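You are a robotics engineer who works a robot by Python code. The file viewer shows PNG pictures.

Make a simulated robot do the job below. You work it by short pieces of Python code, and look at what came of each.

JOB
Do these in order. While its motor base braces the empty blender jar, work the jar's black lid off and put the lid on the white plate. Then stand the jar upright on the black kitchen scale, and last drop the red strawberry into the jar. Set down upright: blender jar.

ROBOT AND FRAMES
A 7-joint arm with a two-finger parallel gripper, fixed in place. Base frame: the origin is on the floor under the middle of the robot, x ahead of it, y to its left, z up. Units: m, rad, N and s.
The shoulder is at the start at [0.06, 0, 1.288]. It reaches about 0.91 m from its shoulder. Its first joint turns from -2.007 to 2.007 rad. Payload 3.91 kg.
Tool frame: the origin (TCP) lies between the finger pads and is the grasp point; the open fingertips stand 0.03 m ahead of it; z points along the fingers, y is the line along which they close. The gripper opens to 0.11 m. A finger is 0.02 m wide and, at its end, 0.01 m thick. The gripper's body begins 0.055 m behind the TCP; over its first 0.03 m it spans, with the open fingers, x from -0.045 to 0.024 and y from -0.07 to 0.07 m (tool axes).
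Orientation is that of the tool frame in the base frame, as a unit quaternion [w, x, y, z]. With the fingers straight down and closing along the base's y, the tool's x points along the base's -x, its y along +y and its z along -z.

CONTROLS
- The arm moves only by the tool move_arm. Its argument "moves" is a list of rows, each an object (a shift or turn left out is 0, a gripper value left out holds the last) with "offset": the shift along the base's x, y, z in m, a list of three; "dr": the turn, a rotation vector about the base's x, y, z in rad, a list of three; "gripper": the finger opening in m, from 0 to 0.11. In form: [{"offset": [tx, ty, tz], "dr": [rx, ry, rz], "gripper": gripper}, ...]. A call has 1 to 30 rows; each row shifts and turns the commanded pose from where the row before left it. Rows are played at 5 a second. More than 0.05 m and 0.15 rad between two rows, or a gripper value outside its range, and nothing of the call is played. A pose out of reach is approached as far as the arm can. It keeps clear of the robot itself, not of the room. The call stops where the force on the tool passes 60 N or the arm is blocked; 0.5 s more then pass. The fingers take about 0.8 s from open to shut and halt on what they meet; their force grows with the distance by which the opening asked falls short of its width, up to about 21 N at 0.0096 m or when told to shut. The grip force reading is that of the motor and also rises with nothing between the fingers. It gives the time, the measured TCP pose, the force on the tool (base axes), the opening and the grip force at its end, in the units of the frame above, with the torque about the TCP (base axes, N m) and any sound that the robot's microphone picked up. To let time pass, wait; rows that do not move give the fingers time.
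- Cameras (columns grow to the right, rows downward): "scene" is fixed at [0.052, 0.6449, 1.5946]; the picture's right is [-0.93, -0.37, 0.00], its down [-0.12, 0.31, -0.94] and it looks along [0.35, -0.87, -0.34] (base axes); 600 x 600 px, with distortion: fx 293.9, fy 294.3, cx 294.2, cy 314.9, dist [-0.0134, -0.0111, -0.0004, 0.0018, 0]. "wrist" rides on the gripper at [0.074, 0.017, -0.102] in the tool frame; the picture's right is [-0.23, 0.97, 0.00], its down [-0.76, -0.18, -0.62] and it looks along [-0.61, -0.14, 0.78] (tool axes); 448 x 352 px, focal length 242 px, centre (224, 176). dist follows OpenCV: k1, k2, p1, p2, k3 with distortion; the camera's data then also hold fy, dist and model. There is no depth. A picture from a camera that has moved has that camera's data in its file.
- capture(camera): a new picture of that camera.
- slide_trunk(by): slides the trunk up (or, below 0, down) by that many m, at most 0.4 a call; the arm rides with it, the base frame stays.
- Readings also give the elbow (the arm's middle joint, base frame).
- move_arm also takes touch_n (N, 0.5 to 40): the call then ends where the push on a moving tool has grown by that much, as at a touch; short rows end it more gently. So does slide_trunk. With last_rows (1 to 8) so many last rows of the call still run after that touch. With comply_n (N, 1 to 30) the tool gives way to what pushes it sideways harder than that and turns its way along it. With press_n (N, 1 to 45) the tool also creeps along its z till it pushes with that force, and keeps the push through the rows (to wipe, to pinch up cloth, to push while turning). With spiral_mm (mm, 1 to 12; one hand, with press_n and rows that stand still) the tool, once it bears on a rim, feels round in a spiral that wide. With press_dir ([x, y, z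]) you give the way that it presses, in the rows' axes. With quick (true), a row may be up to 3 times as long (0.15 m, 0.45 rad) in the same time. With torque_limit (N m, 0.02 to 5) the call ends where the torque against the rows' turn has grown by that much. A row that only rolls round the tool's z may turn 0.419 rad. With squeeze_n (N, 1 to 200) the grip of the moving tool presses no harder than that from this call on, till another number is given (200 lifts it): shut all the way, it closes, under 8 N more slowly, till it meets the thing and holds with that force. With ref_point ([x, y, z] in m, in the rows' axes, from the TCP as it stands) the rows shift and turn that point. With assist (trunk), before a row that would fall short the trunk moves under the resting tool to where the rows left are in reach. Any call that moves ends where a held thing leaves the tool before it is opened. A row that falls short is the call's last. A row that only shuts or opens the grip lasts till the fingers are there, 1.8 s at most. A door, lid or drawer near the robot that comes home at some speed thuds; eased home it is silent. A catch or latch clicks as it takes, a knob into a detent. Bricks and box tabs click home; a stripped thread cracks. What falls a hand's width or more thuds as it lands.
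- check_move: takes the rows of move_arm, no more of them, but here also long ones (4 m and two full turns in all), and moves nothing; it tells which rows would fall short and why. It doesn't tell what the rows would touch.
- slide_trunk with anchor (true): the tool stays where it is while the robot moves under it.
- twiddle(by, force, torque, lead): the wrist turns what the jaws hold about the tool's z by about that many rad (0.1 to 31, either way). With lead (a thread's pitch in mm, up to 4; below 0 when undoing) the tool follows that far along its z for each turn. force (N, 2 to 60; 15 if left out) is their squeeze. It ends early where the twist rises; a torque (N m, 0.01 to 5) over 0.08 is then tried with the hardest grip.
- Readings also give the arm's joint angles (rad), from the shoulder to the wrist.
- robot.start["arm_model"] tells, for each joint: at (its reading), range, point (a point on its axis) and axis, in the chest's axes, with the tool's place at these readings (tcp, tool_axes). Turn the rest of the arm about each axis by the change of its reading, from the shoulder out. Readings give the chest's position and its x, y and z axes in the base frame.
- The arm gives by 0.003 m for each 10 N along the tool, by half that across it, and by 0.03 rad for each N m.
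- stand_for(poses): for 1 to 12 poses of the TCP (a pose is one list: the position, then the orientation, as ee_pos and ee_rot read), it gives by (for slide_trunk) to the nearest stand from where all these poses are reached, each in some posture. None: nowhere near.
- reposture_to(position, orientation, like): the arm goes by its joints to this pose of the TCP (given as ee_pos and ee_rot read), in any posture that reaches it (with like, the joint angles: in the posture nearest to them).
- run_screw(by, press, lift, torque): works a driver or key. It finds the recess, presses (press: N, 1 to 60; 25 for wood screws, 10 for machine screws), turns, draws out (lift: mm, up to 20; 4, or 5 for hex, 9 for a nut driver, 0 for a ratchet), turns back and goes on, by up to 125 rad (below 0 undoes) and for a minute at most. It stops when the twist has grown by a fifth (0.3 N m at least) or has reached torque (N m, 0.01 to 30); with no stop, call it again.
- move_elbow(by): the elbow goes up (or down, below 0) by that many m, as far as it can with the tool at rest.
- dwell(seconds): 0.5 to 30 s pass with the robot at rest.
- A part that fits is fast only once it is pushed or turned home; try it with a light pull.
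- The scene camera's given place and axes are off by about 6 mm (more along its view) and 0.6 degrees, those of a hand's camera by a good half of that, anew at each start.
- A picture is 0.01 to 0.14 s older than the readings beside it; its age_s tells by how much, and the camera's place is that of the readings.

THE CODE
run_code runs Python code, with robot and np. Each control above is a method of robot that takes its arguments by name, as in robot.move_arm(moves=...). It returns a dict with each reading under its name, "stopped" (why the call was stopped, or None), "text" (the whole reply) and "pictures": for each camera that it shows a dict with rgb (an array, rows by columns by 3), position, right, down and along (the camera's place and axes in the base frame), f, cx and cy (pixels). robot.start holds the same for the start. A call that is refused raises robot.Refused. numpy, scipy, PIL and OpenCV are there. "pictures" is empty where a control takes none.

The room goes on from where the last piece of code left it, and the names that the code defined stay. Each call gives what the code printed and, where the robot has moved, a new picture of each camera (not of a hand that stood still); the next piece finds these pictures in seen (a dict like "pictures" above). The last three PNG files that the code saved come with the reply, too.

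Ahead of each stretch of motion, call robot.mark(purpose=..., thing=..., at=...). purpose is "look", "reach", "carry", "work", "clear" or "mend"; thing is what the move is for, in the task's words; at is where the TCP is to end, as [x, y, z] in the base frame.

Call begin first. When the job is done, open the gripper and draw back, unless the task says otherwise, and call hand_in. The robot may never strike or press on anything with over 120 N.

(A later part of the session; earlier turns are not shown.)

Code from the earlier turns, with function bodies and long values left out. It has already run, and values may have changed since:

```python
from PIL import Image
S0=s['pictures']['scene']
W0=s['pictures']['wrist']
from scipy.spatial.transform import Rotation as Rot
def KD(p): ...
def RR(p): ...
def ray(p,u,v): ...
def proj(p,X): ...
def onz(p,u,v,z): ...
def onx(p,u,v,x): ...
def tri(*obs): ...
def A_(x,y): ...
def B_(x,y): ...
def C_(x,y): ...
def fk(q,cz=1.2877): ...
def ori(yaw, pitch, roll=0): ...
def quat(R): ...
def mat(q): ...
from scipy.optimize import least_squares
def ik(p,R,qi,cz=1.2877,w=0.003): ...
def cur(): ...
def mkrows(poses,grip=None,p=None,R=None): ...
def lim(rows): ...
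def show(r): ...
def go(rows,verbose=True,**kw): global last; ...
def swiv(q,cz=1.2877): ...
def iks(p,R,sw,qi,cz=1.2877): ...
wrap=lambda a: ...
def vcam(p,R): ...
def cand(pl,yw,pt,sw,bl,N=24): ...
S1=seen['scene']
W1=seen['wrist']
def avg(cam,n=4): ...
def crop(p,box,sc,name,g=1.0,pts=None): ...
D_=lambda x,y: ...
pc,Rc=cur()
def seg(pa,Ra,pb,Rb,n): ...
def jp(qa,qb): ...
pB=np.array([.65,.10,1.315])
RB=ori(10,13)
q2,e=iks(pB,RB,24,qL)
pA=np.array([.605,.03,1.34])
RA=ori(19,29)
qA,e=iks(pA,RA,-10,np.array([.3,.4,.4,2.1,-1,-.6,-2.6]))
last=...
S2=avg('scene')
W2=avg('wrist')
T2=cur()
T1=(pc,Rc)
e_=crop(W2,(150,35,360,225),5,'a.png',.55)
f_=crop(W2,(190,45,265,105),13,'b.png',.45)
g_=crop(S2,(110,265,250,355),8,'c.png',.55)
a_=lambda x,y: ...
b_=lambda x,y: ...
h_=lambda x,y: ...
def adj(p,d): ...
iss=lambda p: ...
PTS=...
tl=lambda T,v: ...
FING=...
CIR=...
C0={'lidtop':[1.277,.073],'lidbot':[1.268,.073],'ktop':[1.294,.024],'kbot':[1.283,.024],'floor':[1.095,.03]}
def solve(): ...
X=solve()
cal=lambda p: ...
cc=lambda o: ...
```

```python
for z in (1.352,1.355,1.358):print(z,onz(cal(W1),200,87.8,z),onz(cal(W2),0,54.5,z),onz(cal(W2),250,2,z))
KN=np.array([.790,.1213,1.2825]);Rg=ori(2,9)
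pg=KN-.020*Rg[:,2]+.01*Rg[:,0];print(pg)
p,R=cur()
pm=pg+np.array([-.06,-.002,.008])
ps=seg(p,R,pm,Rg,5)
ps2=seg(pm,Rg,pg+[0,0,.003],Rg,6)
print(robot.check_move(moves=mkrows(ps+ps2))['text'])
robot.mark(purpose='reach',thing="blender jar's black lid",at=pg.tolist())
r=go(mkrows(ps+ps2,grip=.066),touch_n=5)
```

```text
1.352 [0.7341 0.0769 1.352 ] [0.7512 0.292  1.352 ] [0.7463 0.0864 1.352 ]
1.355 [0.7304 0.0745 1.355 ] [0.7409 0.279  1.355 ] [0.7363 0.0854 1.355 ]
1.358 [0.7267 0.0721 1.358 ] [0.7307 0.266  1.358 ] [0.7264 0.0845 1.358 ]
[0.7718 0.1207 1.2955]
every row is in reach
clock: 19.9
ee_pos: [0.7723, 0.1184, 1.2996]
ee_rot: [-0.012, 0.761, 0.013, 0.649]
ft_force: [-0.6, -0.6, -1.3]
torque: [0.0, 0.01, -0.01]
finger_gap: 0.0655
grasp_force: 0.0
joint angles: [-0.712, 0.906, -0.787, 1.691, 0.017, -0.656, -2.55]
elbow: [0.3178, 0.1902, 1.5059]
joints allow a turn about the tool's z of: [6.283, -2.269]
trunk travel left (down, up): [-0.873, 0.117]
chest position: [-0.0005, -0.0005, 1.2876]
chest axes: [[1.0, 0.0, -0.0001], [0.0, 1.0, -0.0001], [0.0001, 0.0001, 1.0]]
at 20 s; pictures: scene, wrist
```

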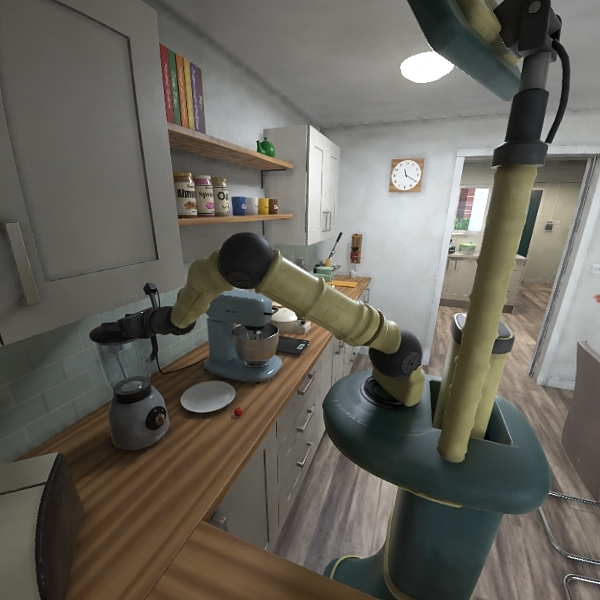

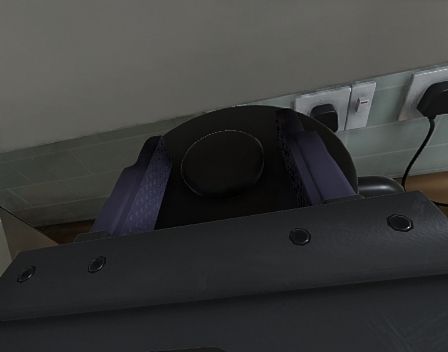

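```python
S3=avg('scene');W3=avg('wrist');T3=cur()
def circ(c,z,r,n=60): 
    t=np.linspace(0,2*np.pi,n,endpoint=False);return np.c_[c[0]+r*np.cos(t),c[1]+r*np.sin(t),np.full(n,z)]
pts=np.r_[circ(X[13:15],1.2903,.0239),circ(X[13:15],1.2809,.0234),circ(X[13:15],1.2763,.0709),[tl(T3,[a,b*.0335,.03]) for a in(-.01,.01) for b in (-1,1)]]
i_=crop(cal(W3),(130,90,370,230),5,'a.png',.45,pts)
j_=crop(cal(S3),(80,270,200,360),9,'b.png',.55)
```

```text
at 20 s; pictures: a.png, b.png
```

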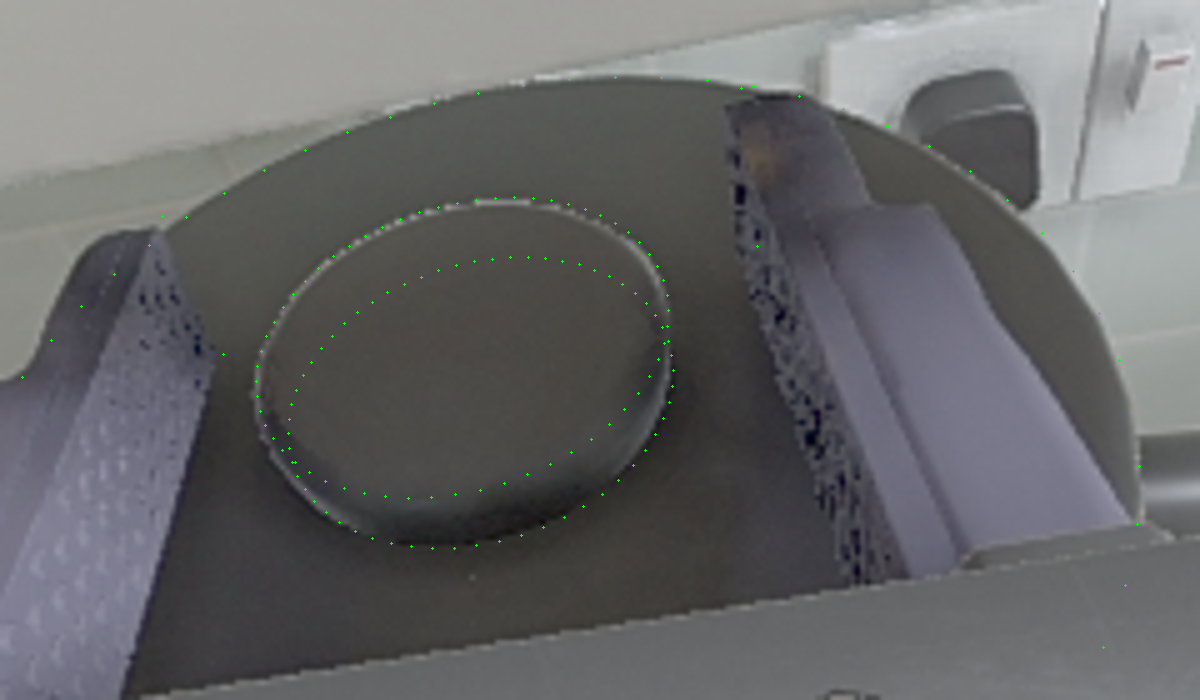

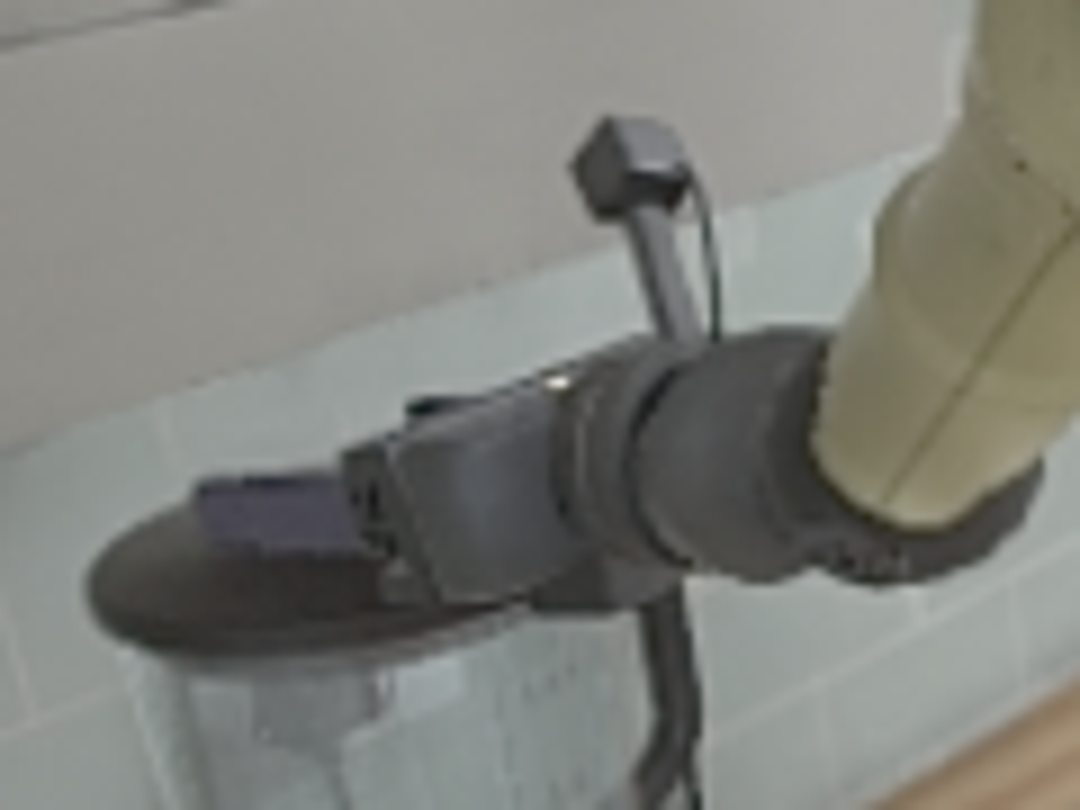

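```python
r=go([{'offset':[0,.0004,-.0018]}]*3,touch_n=3)
r=go([{'gripper':0.0},{},{}])
```

```text
clock: 20.9
ee_pos: [0.7726, 0.1202, 1.2944]
ee_rot: [-0.013, 0.761, 0.013, 0.649]
ft_force: [-0.4, -0.4, -0.4]
torque: [-0.01, 0.03, 0.01]
finger_gap: 0.0655
grasp_force: 0.1
joint angles: [-0.707, 0.911, -0.777, 1.693, 0.03, -0.661, -2.564]
elbow: [0.3229, 0.1889, 1.5036]
joints allow a turn about the tool's z of: [6.283, -2.269]
trunk travel left (down, up): [-0.873, 0.117]
chest position: [0.0002, 0.0006, 1.2872]
chest axes: [[1.0, 0.0, -0.0003], [0.0, 1.0, -0.0002], [0.0003, 0.0002, 1.0]]
clock: 21.9
ee_pos: [0.7726, 0.1199, 1.2943]
ee_rot: [-0.01, 0.761, 0.011, 0.649]
ft_force: [0.5, 0.6, 1.3]
mean force: [-0.13, -0.04, 0.86]
torque: [-0.03, -0.01, -0.02]
finger_gap: 0.051
grasp_force: 20.8
joint angles: [-0.712, 0.915, -0.782, 1.691, 0.04, -0.656, -2.567]
elbow: [0.3211, 0.1953, 1.503]
joints allow a turn about the tool's z of: [6.283, -2.269]
trunk travel left (down, up): [-0.873, 0.117]
chest position: [0.0, 0.0004, 1.2872]
chest axes: [[1.0, 0.0, -0.0001], [0.0, 1.0, 0.0], [0.0001, 0.0, 1.0]]
at 22 s; pictures: scene, wrist
```

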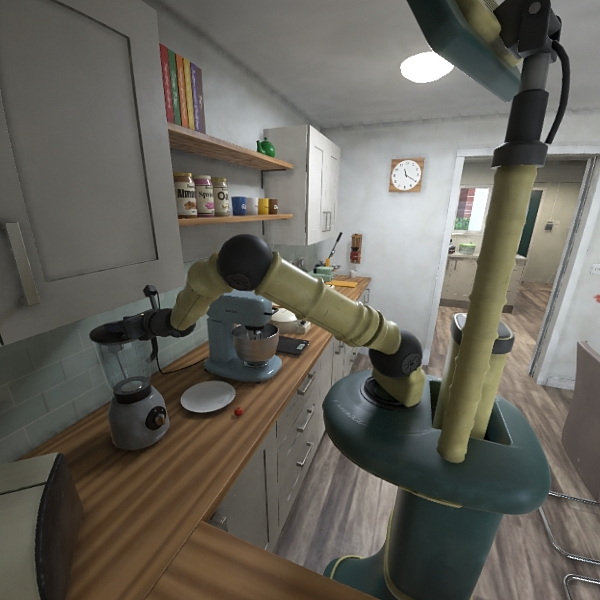

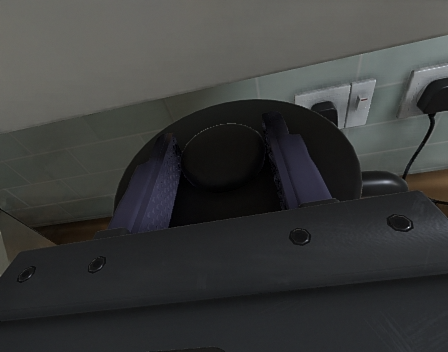

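```python
S4=avg('scene');W4=avg('wrist');T4=cur()
robot.mark(purpose='work',thing="blender jar's black lid",at=[.7726,.120,1.322])
r=go([{'offset':[0,0,.002]}]*3+[{},{}])
S5=avg('scene');W5=avg('wrist')
def pair(ps,box,sc,name,g=.55):
    ims=[]
    for p in ps: crop(p,box,sc,name,g);ims.append(np.array(Image.open(name)))
    Image.fromarray(np.hstack(ims)).save(name)
pair([S4,S5],(80,300,180,460),6,'a.png');pair([W4,W5],(140,90,420,230),2.8,'b.png',.45)
```

```text
clock: 23.0
ee_pos: [0.7719, 0.1202, 1.2995]
ee_rot: [-0.01, 0.761, 0.011, 0.648]
ft_force: [-0.3, -0.4, -0.3]
mean force: [0.29, -0.12, -0.46]
torque: [-0.01, 0.05, 0.01]
finger_gap: 0.051
grasp_force: 20.6
joint angles: [-0.714, 0.902, -0.784, 1.689, 0.031, -0.646, -2.566]
elbow: [0.3189, 0.1911, 1.5074]
joints allow a turn about the tool's z of: [6.283, -2.269]
trunk travel left (down, up): [-0.873, 0.117]
chest position: [0.0001, 0.0006, 1.2872]
chest axes: [[1.0, 0.0, -0.0002], [0.0, 1.0, -0.0002], [0.0002, 0.0002, 1.0]]
at 23 s; pictures: scene, wrist, a.png, b.png
```

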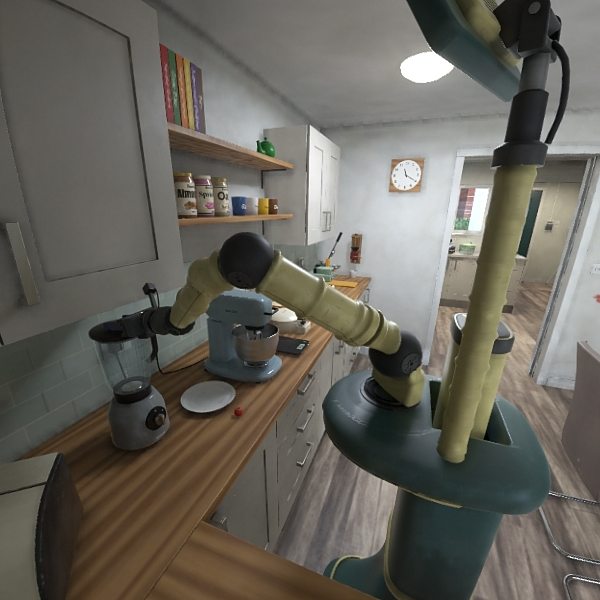

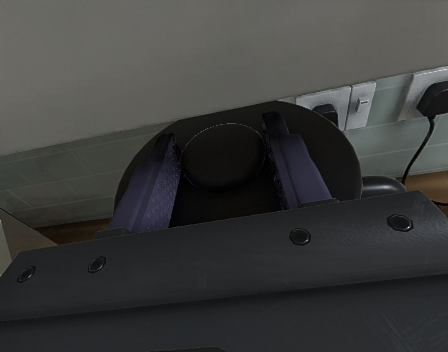

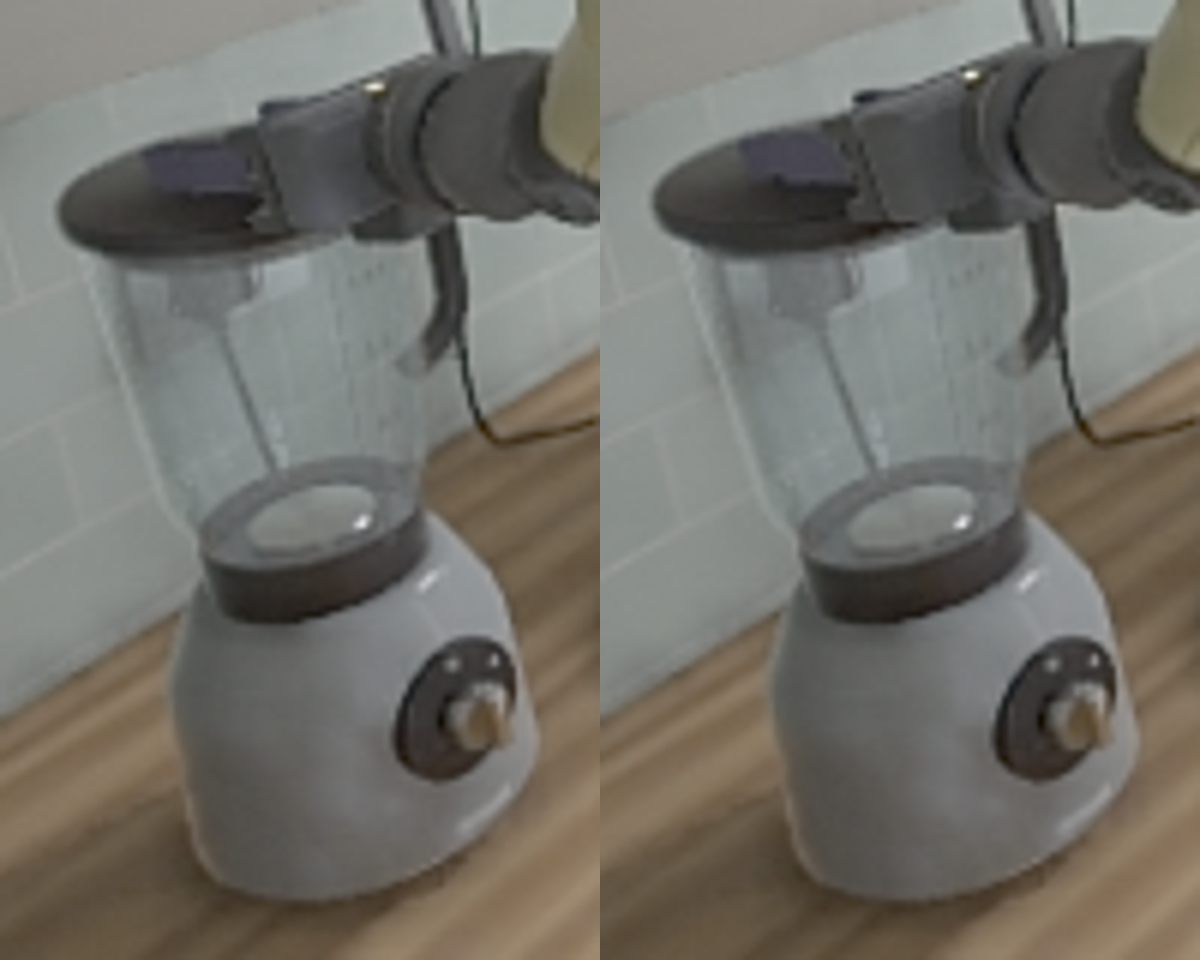

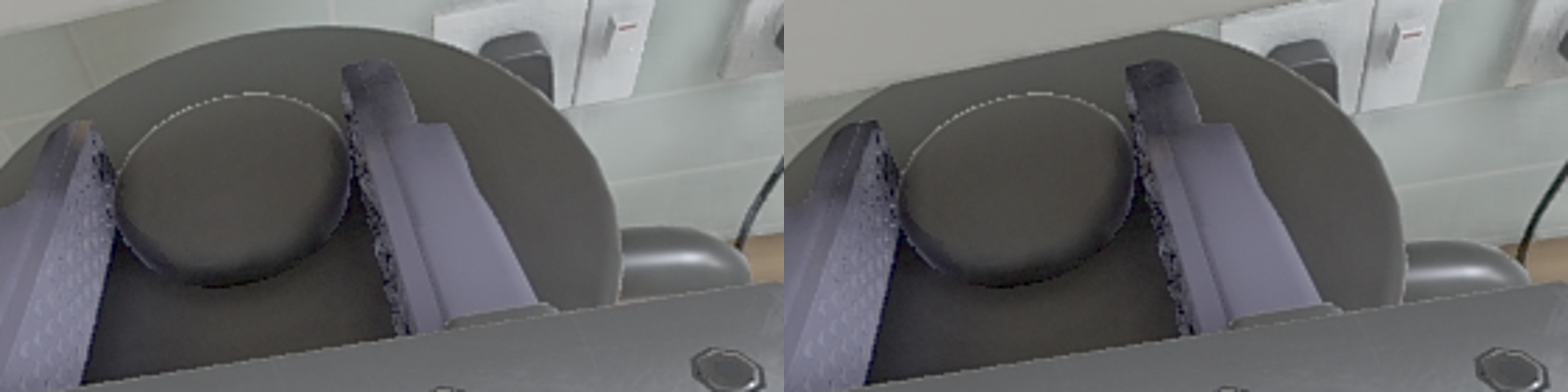

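```python
r=go([{'offset':[0,0,.005]}]*4+[{'offset':[0,0,.002]}],touch_n=12)
S6=avg('scene');W6=avg('wrist');T6=cur()
crop(cal(S6),(80,290,180,380),10,'a.png',.6,np.r_[circ(X[13:15],1.2662,.069)])
```

```text
clock: 24.5
ee_pos: [0.7728, 0.1207, 1.3218]
ee_rot: [-0.01, 0.761, 0.011, 0.648]
ft_force: [-0.1, 0.0, -1.2]
torque: [0.0, -0.01, 0.0]
finger_gap: 0.051
grasp_force: 20.9
joint angles: [-0.719, 0.862, -0.792, 1.679, 0.002, -0.606, -2.562]
elbow: [0.3119, 0.1865, 1.5216]
joints allow a turn about the tool's z of: [6.283, -2.269]
trunk travel left (down, up): [-0.873, 0.117]
chest position: [0.0003, 0.0006, 1.2872]
chest axes: [[1.0, 0.0, -0.0004], [0.0, 1.0, -0.0001], [0.0004, 0.0001, 1.0]]
at 24 s; pictures: scene, wrist, a.png
```

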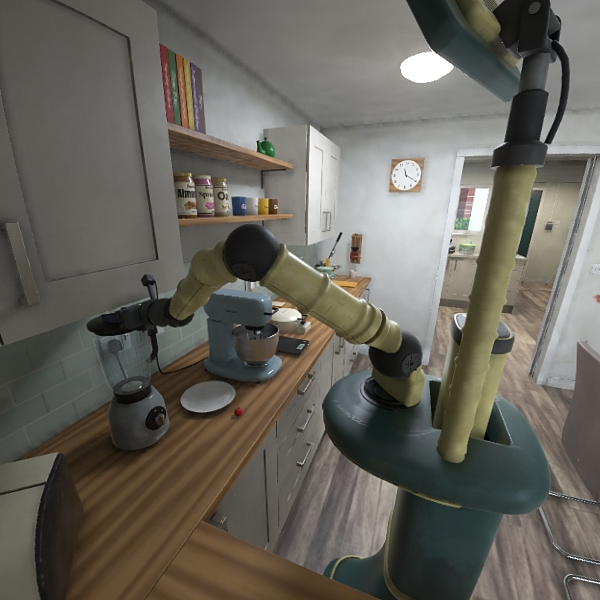

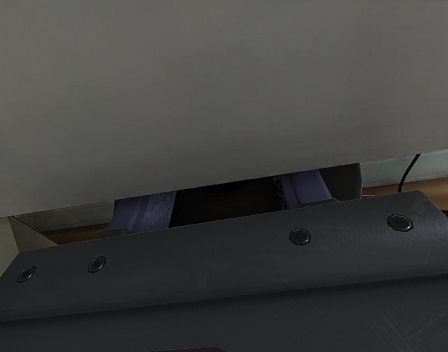

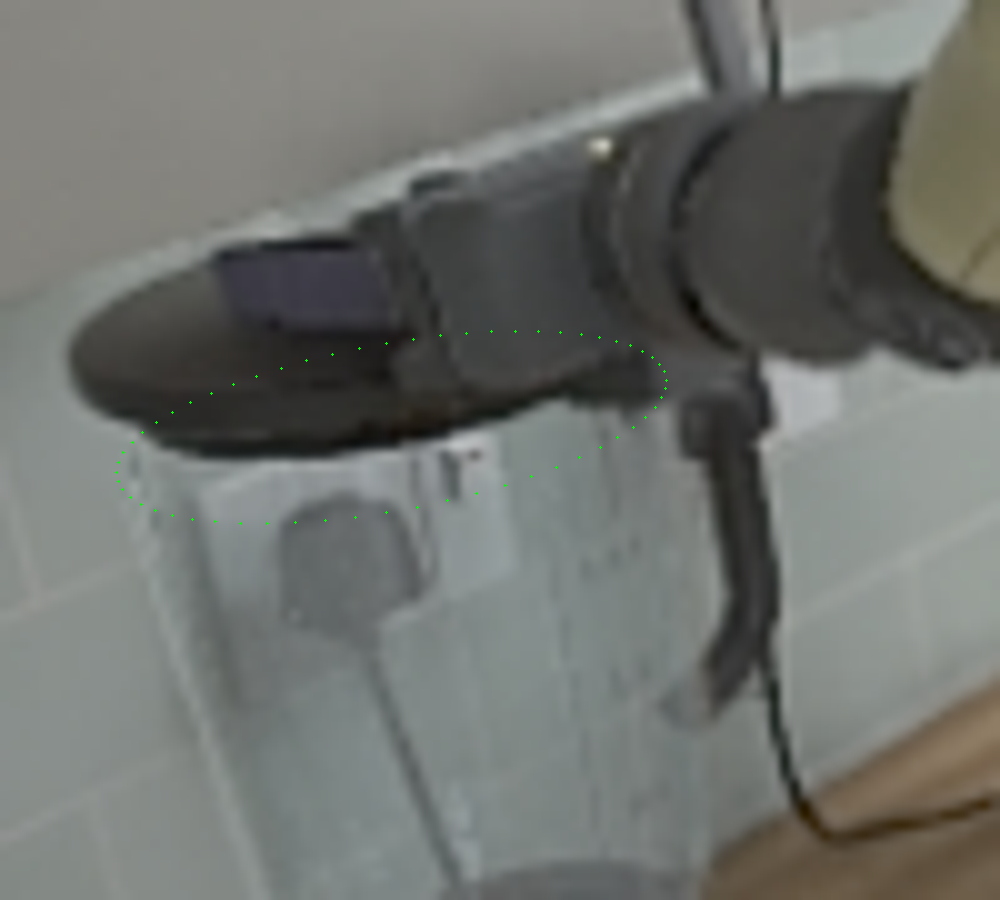

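```python
def fitcirc(obs,x0):
    def f(x):
        return [np.linalg.norm(onz(*cc(o),x[2])[:2]-x[:2])-x[3] for o in obs]
    r=least_squares(f,x0);return r.x,np.round(r.fun,4)
obs=[A_(*v) for v in [(552,503),(570,462),(630,420),(720,402),(790,415),(829,465),(800,515),(740,550),(660,564),(590,550)]]+[C_(*v) for v in [(671,352),(682,315),(712,288),(755,279),(785,287),(800,360),(770,390),(730,400),(690,386)]]
print('plate',fitcirc(obs,[.7,-.1,.93,.095]))
k_=lambda x,y:(S6,80+x/10-.5,290+y/10-.5)
for z in (1.278,1.282,1.286): print(z,[np.linalg.norm(onz(*cc(k_(*v)),z)[:2]-X[13:15]).round(4) for v in [(150,437),(200,455),(300,459),(400,447),(520,415)]])
for z in (.9,.91):
    print(z,'edge',onz(*cc(C_(560,180)),z),onz(*cc(A_(830,850)),z),'wall',onz(*cc(C_(800,488)),z),onz(*cc(A_(0,632)),z),onz(*cc(e_(50,607)),z),onz(*cc(a_(1000,455)),z))
print('mixer base',[onz(*cc(A_(*v)),.91) for v in [(680,350),(800,398),(900,412)]],onz(*cc(C_(648,400)),.93),onz(*cc(C_(560,272)),.92))
print(tri(cc(B_(548,520)),cc(C_(408,283))),tri(cc(B_(598,456)),cc(C_(299,305))))
print([onz(*cc(C_(*v)),.93) for v in [(408,281),(298,304),(358,426),(456,406)]])
crop(S0,(170,370,255,425),12,'a.png',.8);crop(W0,(255,80,335,170),10,'b.png',.8)
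```

```text
plate (array([ 0.6969, -0.1103,  0.9294,  0.1013]), array([ 0.0009,  0.001 ,  0.0033,  0.0016, -0.0008, -0.0006, -0.0001,
        0.0018,  0.0013, -0.0001, -0.0003,  0.001 ,  0.0016, -0.0013,
       -0.0019, -0.0027,  0.0004, -0.0014, -0.0038]))
1.278 [np.float64(0.0597), np.float64(0.0568), np.float64(0.0545), np.float64(0.0538), np.float64(0.0545)]
1.282 [np.float64(0.0619), np.float64(0.0632), np.float64(0.0642), np.float64(0.0646), np.float64(0.0639)]
1.286 [np.float64(0.066), np.float64(0.0707), np.float64(0.0743), np.float64(0.0753), np.float64(0.0737)]
0.9 edge [ 0.422  -0.3177  0.9   ] [0.4341 0.1227 0.9   ] wall [ 1.0437 -0.0115  0.9   ] [1.0537 0.188  0.9   ] [1.0576 0.4534 0.9   ] [1.0503 0.0287 0.9   ]
0.91 edge [ 0.4194 -0.3171  0.91  ] [0.4286 0.1303 0.91  ] wall [ 1.0335 -0.0147  0.91  ] [1.0393 0.1947 0.91  ] [1.0481 0.4458 0.91  ] [1.0418 0.0273 0.91  ]
mixer base [array([ 0.8461, -0.286 ,  0.91  ]), array([ 0.7016, -0.2592,  0.91  ]), array([ 0.6119, -0.2725,  0.91  ])] [ 0.7649 -0.256   0.93  ] [ 0.5334 -0.3437  0.92  ]
(array([ 0.4942, -0.5473,  0.9346]), [0.0014, 0.0014]) (array([ 0.4944, -0.7082,  0.9323]), [0.0019, 0.0019])
[array([ 0.4946, -0.5477,  0.93  ]), array([ 0.4915, -0.7103,  0.93  ]), array([ 0.7084, -0.7202,  0.93  ]), array([ 0.7071, -0.5529,  0.93  ])]
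at 24 s; pictures: a.png, b.png
```

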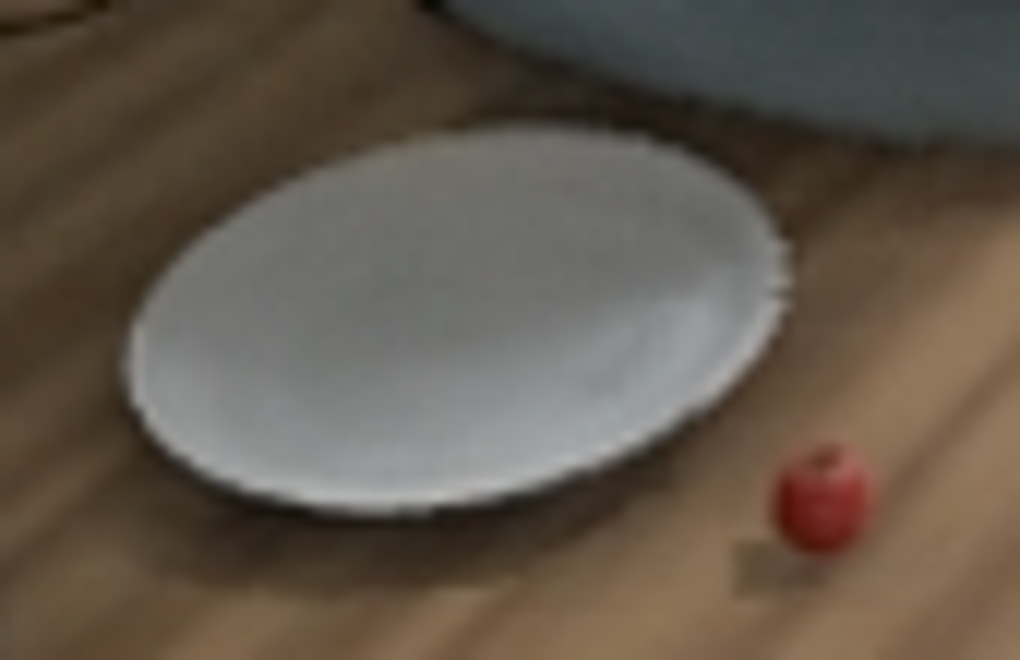

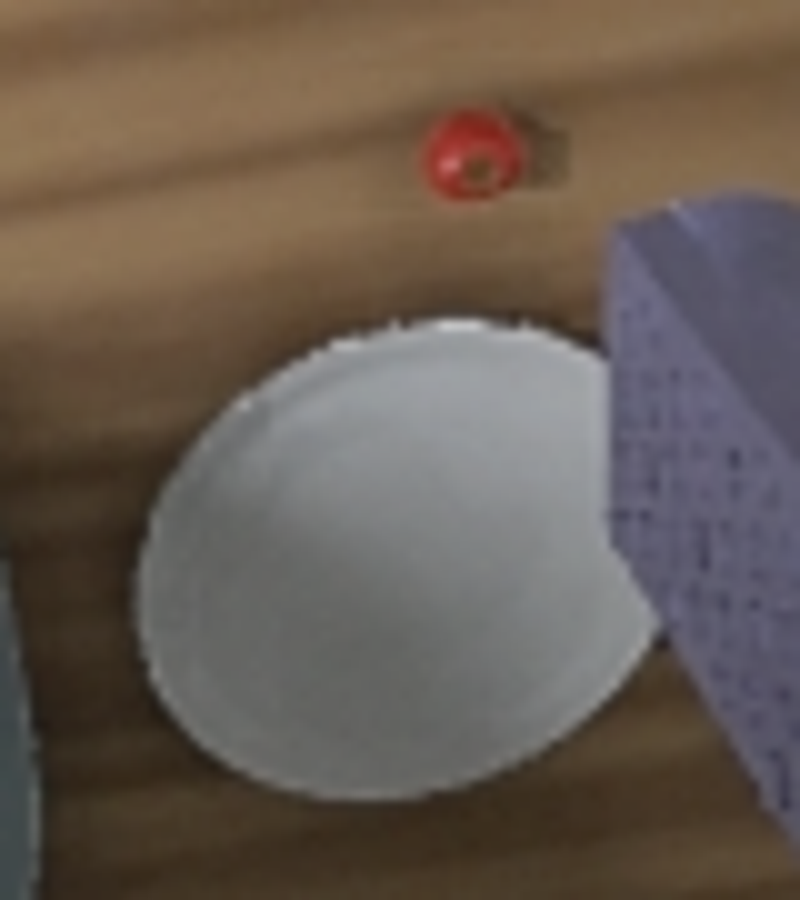

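```python
from scipy.interpolate import PchipInterpolator, CubicSpline
def ypr(R):
    z=R[:,2];yw=np.degrees(np.arctan2(z[1],z[0]));pt=np.degrees(np.arcsin(-z[2]))
    return yw,pt,np.degrees(Rot.from_matrix(ori(yw,pt).T@R).as_rotvec()[2])
def spline(wps,n,start=None,ease=.6):
    # wps: [x,y,z,yaw,pitch,roll]
    p,R=cur()
    W=np.array([np.r_[p,ypr(R)] if start is None else start]+[list(w)+[0]*(6-len(w)) for w in wps],float)
    d=np.sqrt((np.diff(W[:,:3],axis=0)**2).sum(1)+(0.25*np.radians(np.diff(W[:,3:],axis=0))**1).__pow__(2).sum(1))
    u=np.r_[0,np.cumsum(d)]/d.sum();f=PchipInterpolator(u,W)
    t=np.linspace(0,1,n+1)[1:];t=(1-ease)*t+ease*(3*t*t-2*t**3)
    return [(w[:3],ori(*w[3:])) for w in f(t)]
KT=np.array([-.01,0,.02])
PL=np.array([.697,-.110]);Rp=ori(8,18)
pe=np.r_[PL,.972]-Rp@KT;print(pe)
ps=spline([[.70,.06,1.323,4,9],[.65,-.03,1.31,6,10],[.665,-.10,1.16,8,13],list(pe)+[8,18]],22)
rows=mkrows(ps);print(lim(rows))
for p,R in ps:
    k=p+R@KT;print(k,round(np.linalg.norm(k[:2]-X[13:15]),3),round(np.linalg.norm(k[:2]-[.787,.015]),3))
print(robot.check_move(moves=mkrows(ps+[(pe-[0,0,.035],Rp)]))['text'])
```

```text
[ 0.6812 -0.1122  0.9877]
(22, np.float64(0.037189089001518245), np.float64(0.012898312341857964))
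[0.7805 0.1149 1.3092] 0.011 0.1
[0.7673 0.1061 1.3095] 0.027 0.093
[0.7522 0.0947 1.3098] 0.046 0.087
[0.7361 0.0806 1.31  ] 0.067 0.083
[0.7202 0.0637 1.31  ] 0.09 0.083
[0.7036 0.0422 1.3092] 0.117 0.088
[0.6858 0.0154 1.3062] 0.148 0.101
[ 0.6719 -0.0117  1.3013] 0.178 0.118
[ 0.6679 -0.0325  1.2946] 0.196 0.128
[ 0.6692 -0.0502  1.2774] 0.21 0.135
[ 0.6718 -0.0666  1.2494] 0.222 0.141
[ 0.6753 -0.0806  1.215 ] 0.232 0.147
[ 0.6789 -0.0912  1.1794] 0.24 0.152
[ 0.6819 -0.0974  1.1472] 0.244 0.154
[ 0.6845 -0.1009  1.1188] 0.246 0.155
[ 0.6869 -0.1038  1.0914] 0.247 0.155
[ 0.6892 -0.1061  1.0654] 0.249 0.156
[ 0.6912 -0.1078  1.0412] 0.249 0.156
[ 0.6931 -0.1089  1.0193] 0.25 0.155
[ 0.6947 -0.1096  1.0001] 0.25 0.155
[ 0.696  -0.1099  0.9842] 0.25 0.155
[ 0.697 -0.11   0.972] 0.249 0.154
every row is in reach
at 24 s; pictures: scene, wrist
```

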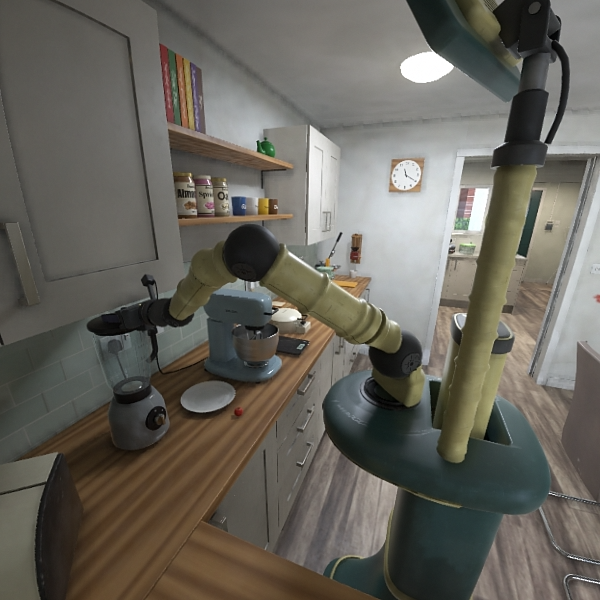

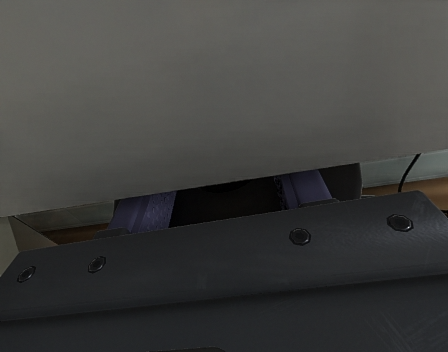

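```python
robot.mark(purpose='carry',thing="blender jar's black lid",at=(pe-[0,0,.03]).tolist())
r=go(rows)
S7=avg('scene');W7=avg('wrist');T7=cur()
crop(cal(S7),(165,345,285,435),9,'a.png',.7,circ(PL,.9294,.1013))
crop(cal(W7),(60,70,420,250),3.3,'b.png',.7,circ(PL,.9294,.1013))
```

```text
clock: 29.4
ee_pos: [0.6805, -0.1131, 0.9879]
ee_rot: [-0.043, 0.805, 0.057, 0.588]
ft_force: [0.5, -0.4, -0.9]
torque: [-0.01, 0.0, 0.02]
finger_gap: 0.051
grasp_force: 21.0
joint angles: [-0.12, 1.426, -0.579, 1.756, -0.265, -1.388, -2.564]
elbow: [0.4488, 0.026, 1.311]
joints allow a turn about the tool's z of: [5.585, -1.222]
trunk travel left (down, up): [-0.873, 0.117]
chest position: [-0.0002, 0.0004, 1.2882]
chest axes: [[1.0, 0.0, -0.0002], [0.0, 1.0, 0.0], [0.0002, 0.0, 1.0]]
at 29 s; pictures: scene, wrist, a.png, b.png
```

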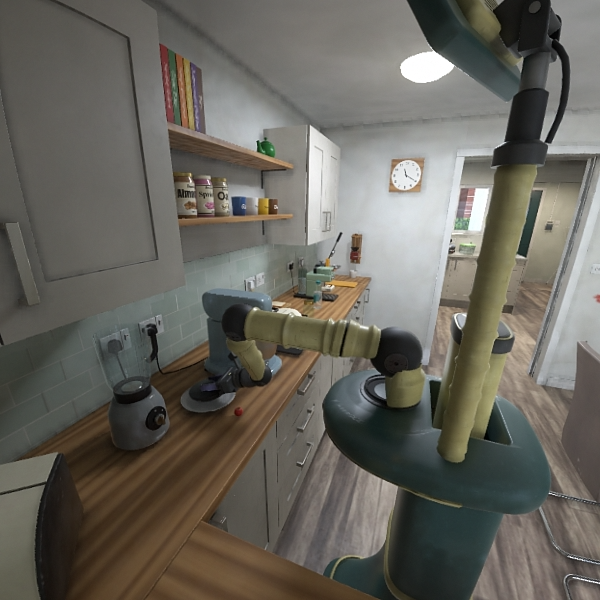

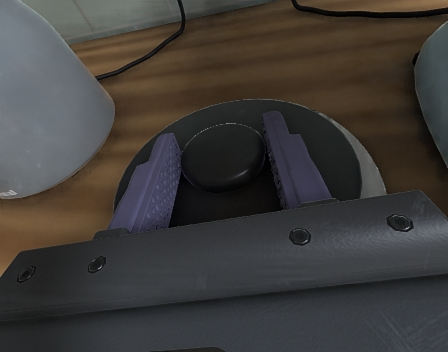

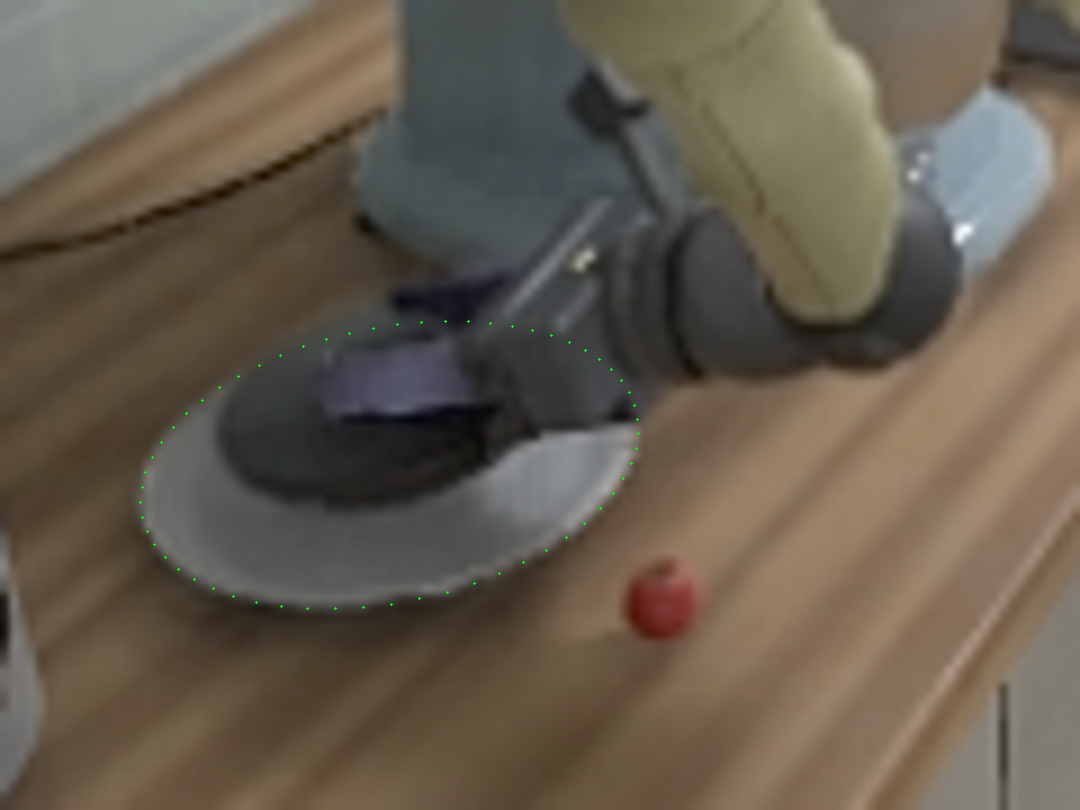

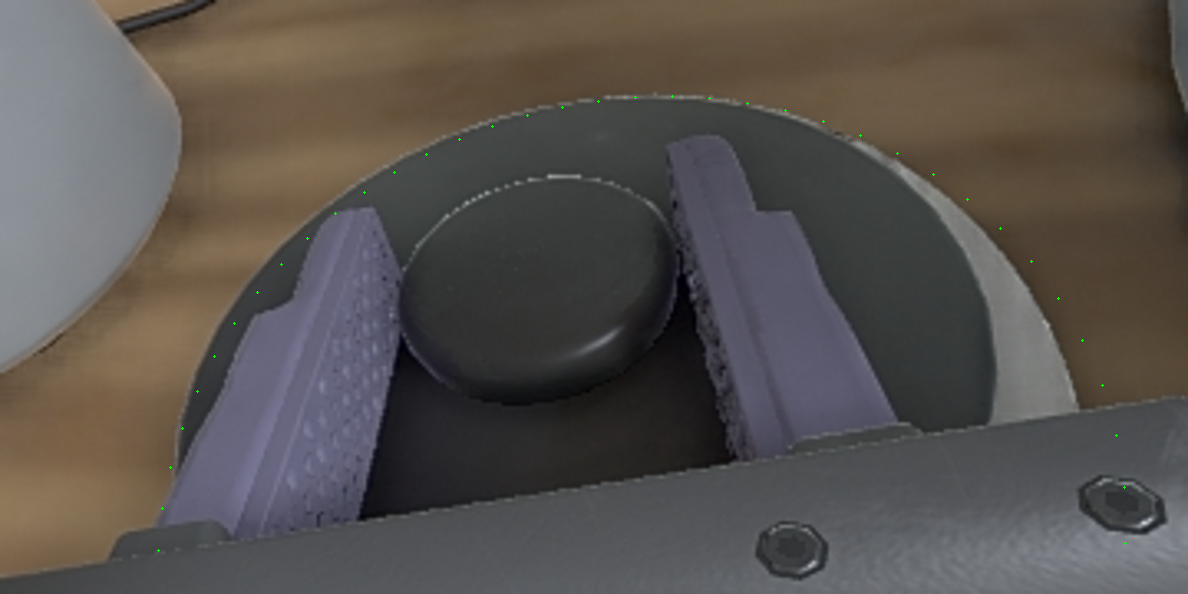

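```python
r=go([{'offset':[-.0005,.0015,-.005]}]*3+[{'offset':[0,0,-.003]}]*7,touch_n=3.5)
W8=avg('wrist');S8=avg('scene')
crop(cal(S8),(165,345,285,435),9,'a.png',.7,circ(PL,.9294,.1013))
crop(cal(W8),(60,70,420,250),3.3,'b.png',.7,circ(PL,.9294,.1013))
```

```text
clock: 31.8
ee_pos: [0.6778, -0.1081, 0.9589]
ee_rot: [-0.044, 0.804, 0.057, 0.591]
ft_force: [0.1, -0.6, 1.1]
torque: [0.11, -0.09, 0.01]
finger_gap: 0.051
grasp_force: 20.7
joint angles: [-0.117, 1.492, -0.559, 1.705, -0.225, -1.396, -2.578]
elbow: [0.4477, 0.0263, 1.2877]
joints allow a turn about the tool's z of: [5.236, -1.047]
trunk travel left (down, up): [-0.873, 0.117]
chest position: [-0.0005, 0.0004, 1.2882]
chest axes: [[1.0, 0.0, 0.0], [0.0, 1.0, 0.0], [0.0, 0.0, 1.0]]
stopped in row 9: the force on the tool changed by as much as was asked; the commanded pose now lies on the row's line, as far along as the tool got
at 32 s; pictures: scene, wrist, a.png, b.png
```

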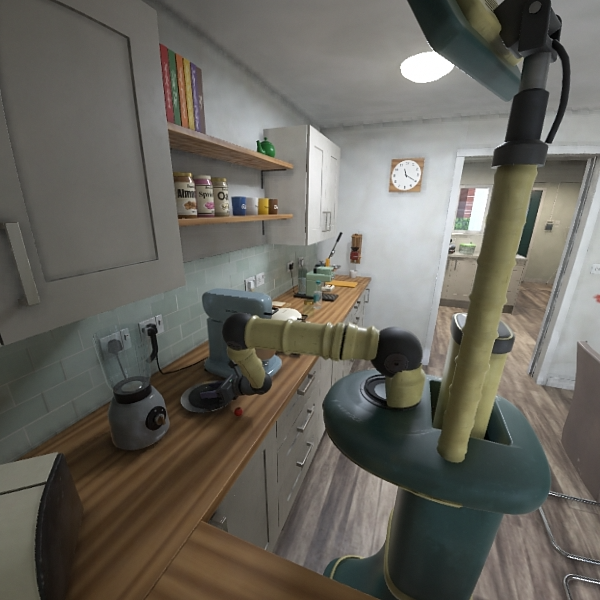

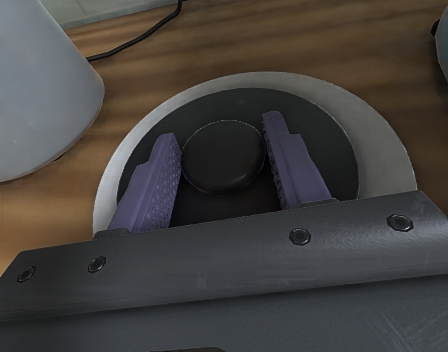

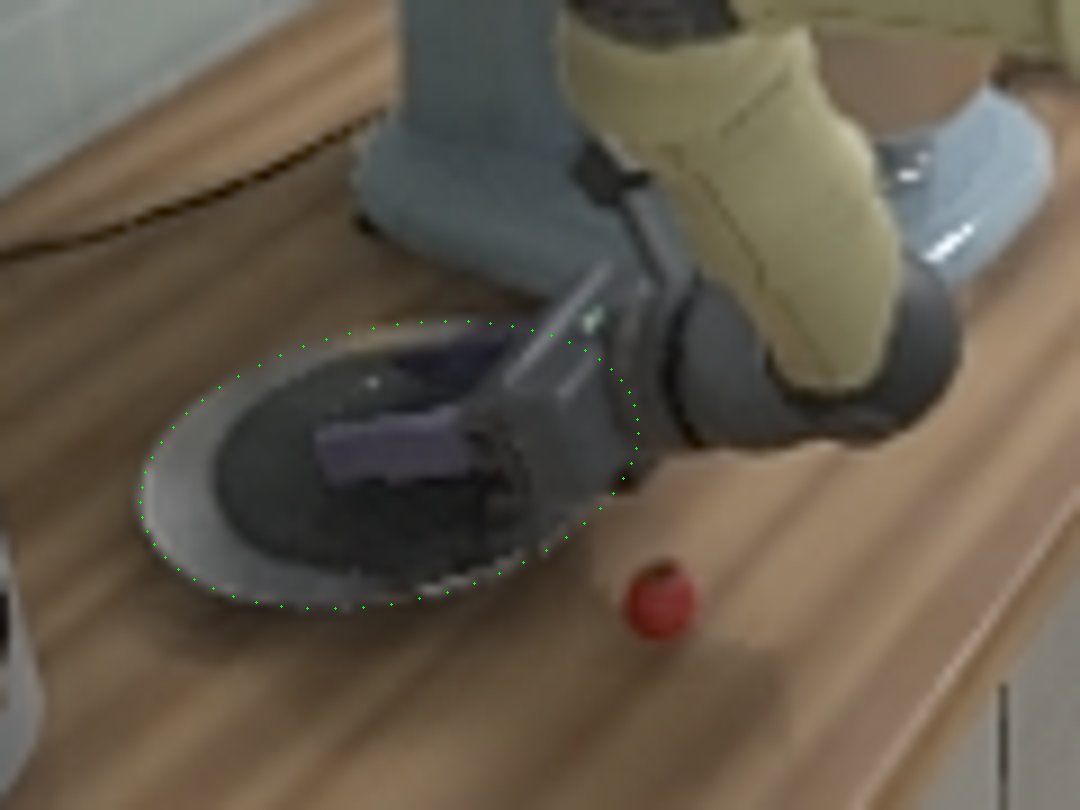

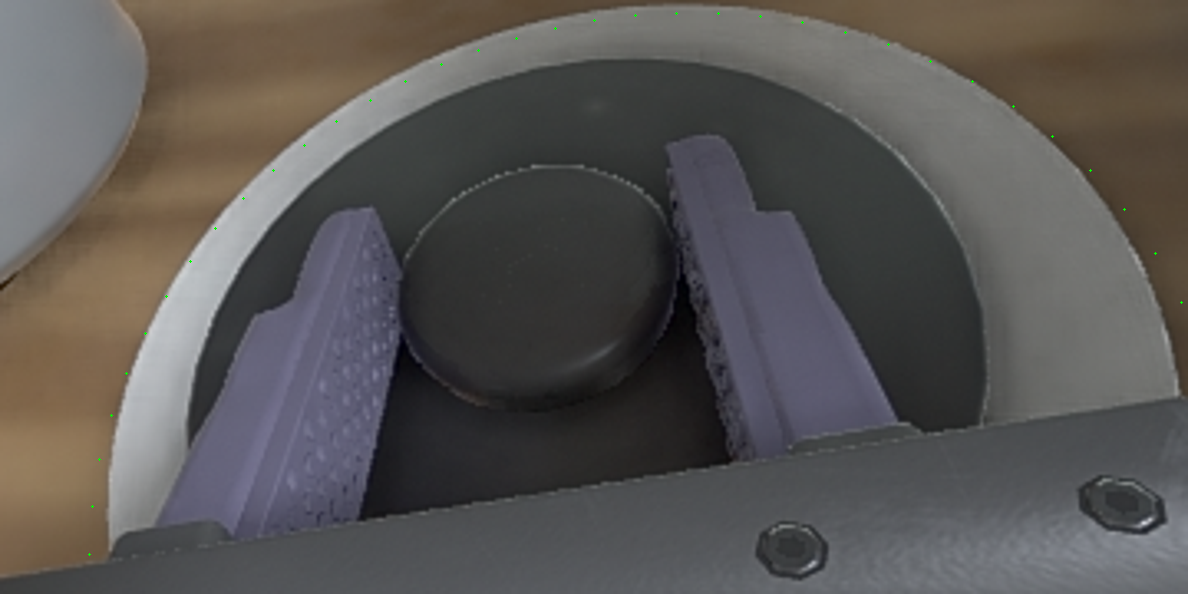

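```python
for v in [(838,420),(906,420),(845,490),(910,490),(848,550),(912,550),(780,308),(770,378),(790,565),(790,620)]:
    print(v,onx(*cc(a_(*v)),.787))
print(tri(cc(a_(872,420)),cc(D_(660,285))),tri(cc(a_(880,545)),cc(D_(677,410))))
for v in [(640,300),(686,300),(653,390),(700,390)]: print(onx(*cc(D_(*v)),.787))
def silh(o):
    oo,d=ray(*cc(o));c=X[13:15];t=((c-oo[:2])@d[:2])/(d[:2]@d[:2]);P=oo+t*d;return round(P[2],3),round(np.linalg.norm(P[:2]-c),4)
print([silh(e_(*v)) for v in [(748,380),(738,550),(722,700),(150,520),(230,660),(330,830)]],[silh(D_(*v)) for v in [(298,765),(322,850),(635,710),(643,760)]])
BAR=np.array([.787,.018,1.210]);Rh=ori(10,10);ph=BAR-.005*Rh[:,2];pp=ph-.075*Rh[:,2]
ps=spline([[.672,-.107,1.0,8,18],[.68,-.05,1.15,9,13],list(pp)+[10,10]],13)
print(lim(mkrows(ps)),robot.check_move(moves=mkrows(ps+[(ph,Rh)]))['text'])
```

```text
(838, 420) [0.787  0.0217 1.2182]
(906, 420) [0.787  0.0054 1.2203]
(845, 490) [0.787  0.0219 1.1922]
(910, 490) [0.787  0.0056 1.1948]
(848, 550) [0.787  0.023  1.1675]
(912, 550) [0.787  0.006  1.1706]
(780, 308) [0.787  0.0321 1.2538]
(770, 378) [0.787  0.0369 1.2308]
(790, 565) [0.787  0.0395 1.1578]
(790, 620) [0.787  0.0422 1.1315]
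(array([0.7913, 0.0141, 1.2094]), [0.0035, 0.0035]) (array([0.7922, 0.0152, 1.1597]), [0.003, 0.003])
[0.787  0.0241 1.2063]
[0.787  0.0046 1.1982]
[0.787  0.0253 1.1716]
[0.787  0.0052 1.1624]
[(np.float64(1.238), np.float64(0.0676)), (np.float64(1.188), np.float64(0.0662)), (np.float64(1.129), np.float64(0.0627)), (np.float64(1.24), np.float64(0.0661)), (np.float64(1.191), np.float64(0.0639)), (np.float64(1.106), np.float64(0.0594))] [(np.float64(1.093), np.float64(0.0494)), (np.float64(1.059), np.float64(0.0486)), (np.float64(1.079), np.float64(0.0516)), (np.float64(1.059), np.float64(0.0511))]
(13, np.float64(0.03067538520822203), np.float64(0.021860977401205278)) every row is in reach
at 32 s; pictures: scene, wrist
```

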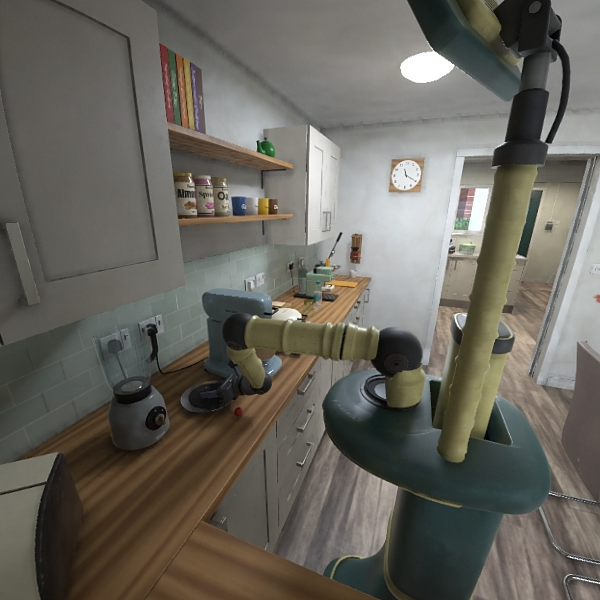

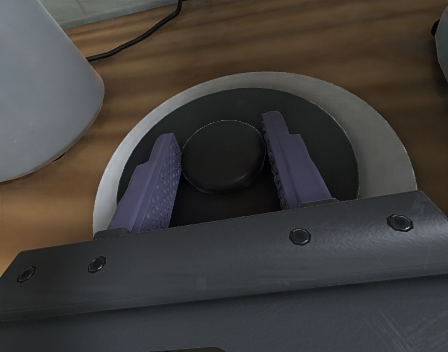

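```python
BAR=np.array([.787,.014,1.210]);ph=BAR-.005*Rh[:,2];pp=ph-.065*Rh[:,2]
robot.mark(purpose='clear',thing="blender jar's black lid",at=cur()[0].tolist())
r=go([{'gripper':.064}],verbose=False)
ps=spline([[.672,-.107,1.0,8,18],[.68,-.05,1.15,9,13],list(pp)+[10,10]],13)
robot.mark(purpose='reach',thing="blender jar",at=ph.tolist())
r=go(mkrows(ps,grip=[None]*5+[.033]*8))
S9=avg('scene');W9=avg('wrist');T9=cur()
hp=np.array([[.787,y,z] for y in (.006,.022) for z in np.arange(1.16,1.23,.005)]+[[.7883,.0457,1.242],[.786,.0529,1.1422]])
l_=crop(cal(W9),(90,40,330,230),5,'a.png',.6,np.r_[hp,circ(X[13:15],1.266,.069)])
crop(cal(S9),(90,290,260,460),6,'b.png',.7)
```

```text
clock: 35.4
ee_pos: [0.7176, 0.0029, 1.2246]
ee_rot: [-0.055, 0.765, 0.065, 0.639]
ft_force: [-0.1, 0.4, 0.8]
torque: [-0.02, -0.01, -0.01]
finger_gap: 0.0329
grasp_force: 0.0
joint angles: [-0.41, 0.927, -0.668, 1.943, -0.291, -1.14, -2.522]
elbow: [0.3705, 0.1099, 1.5002]
joints allow a turn about the tool's z of: [6.283, -1.745]
trunk travel left (down, up): [-0.873, 0.117]
chest position: [-0.0004, 0.0005, 1.2884]
chest axes: [[1.0, 0.0, -0.0001], [0.0, 1.0, -0.0001], [0.0001, 0.0001, 1.0]]
at 35 s; pictures: scene, wrist, a.png, b.png
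```

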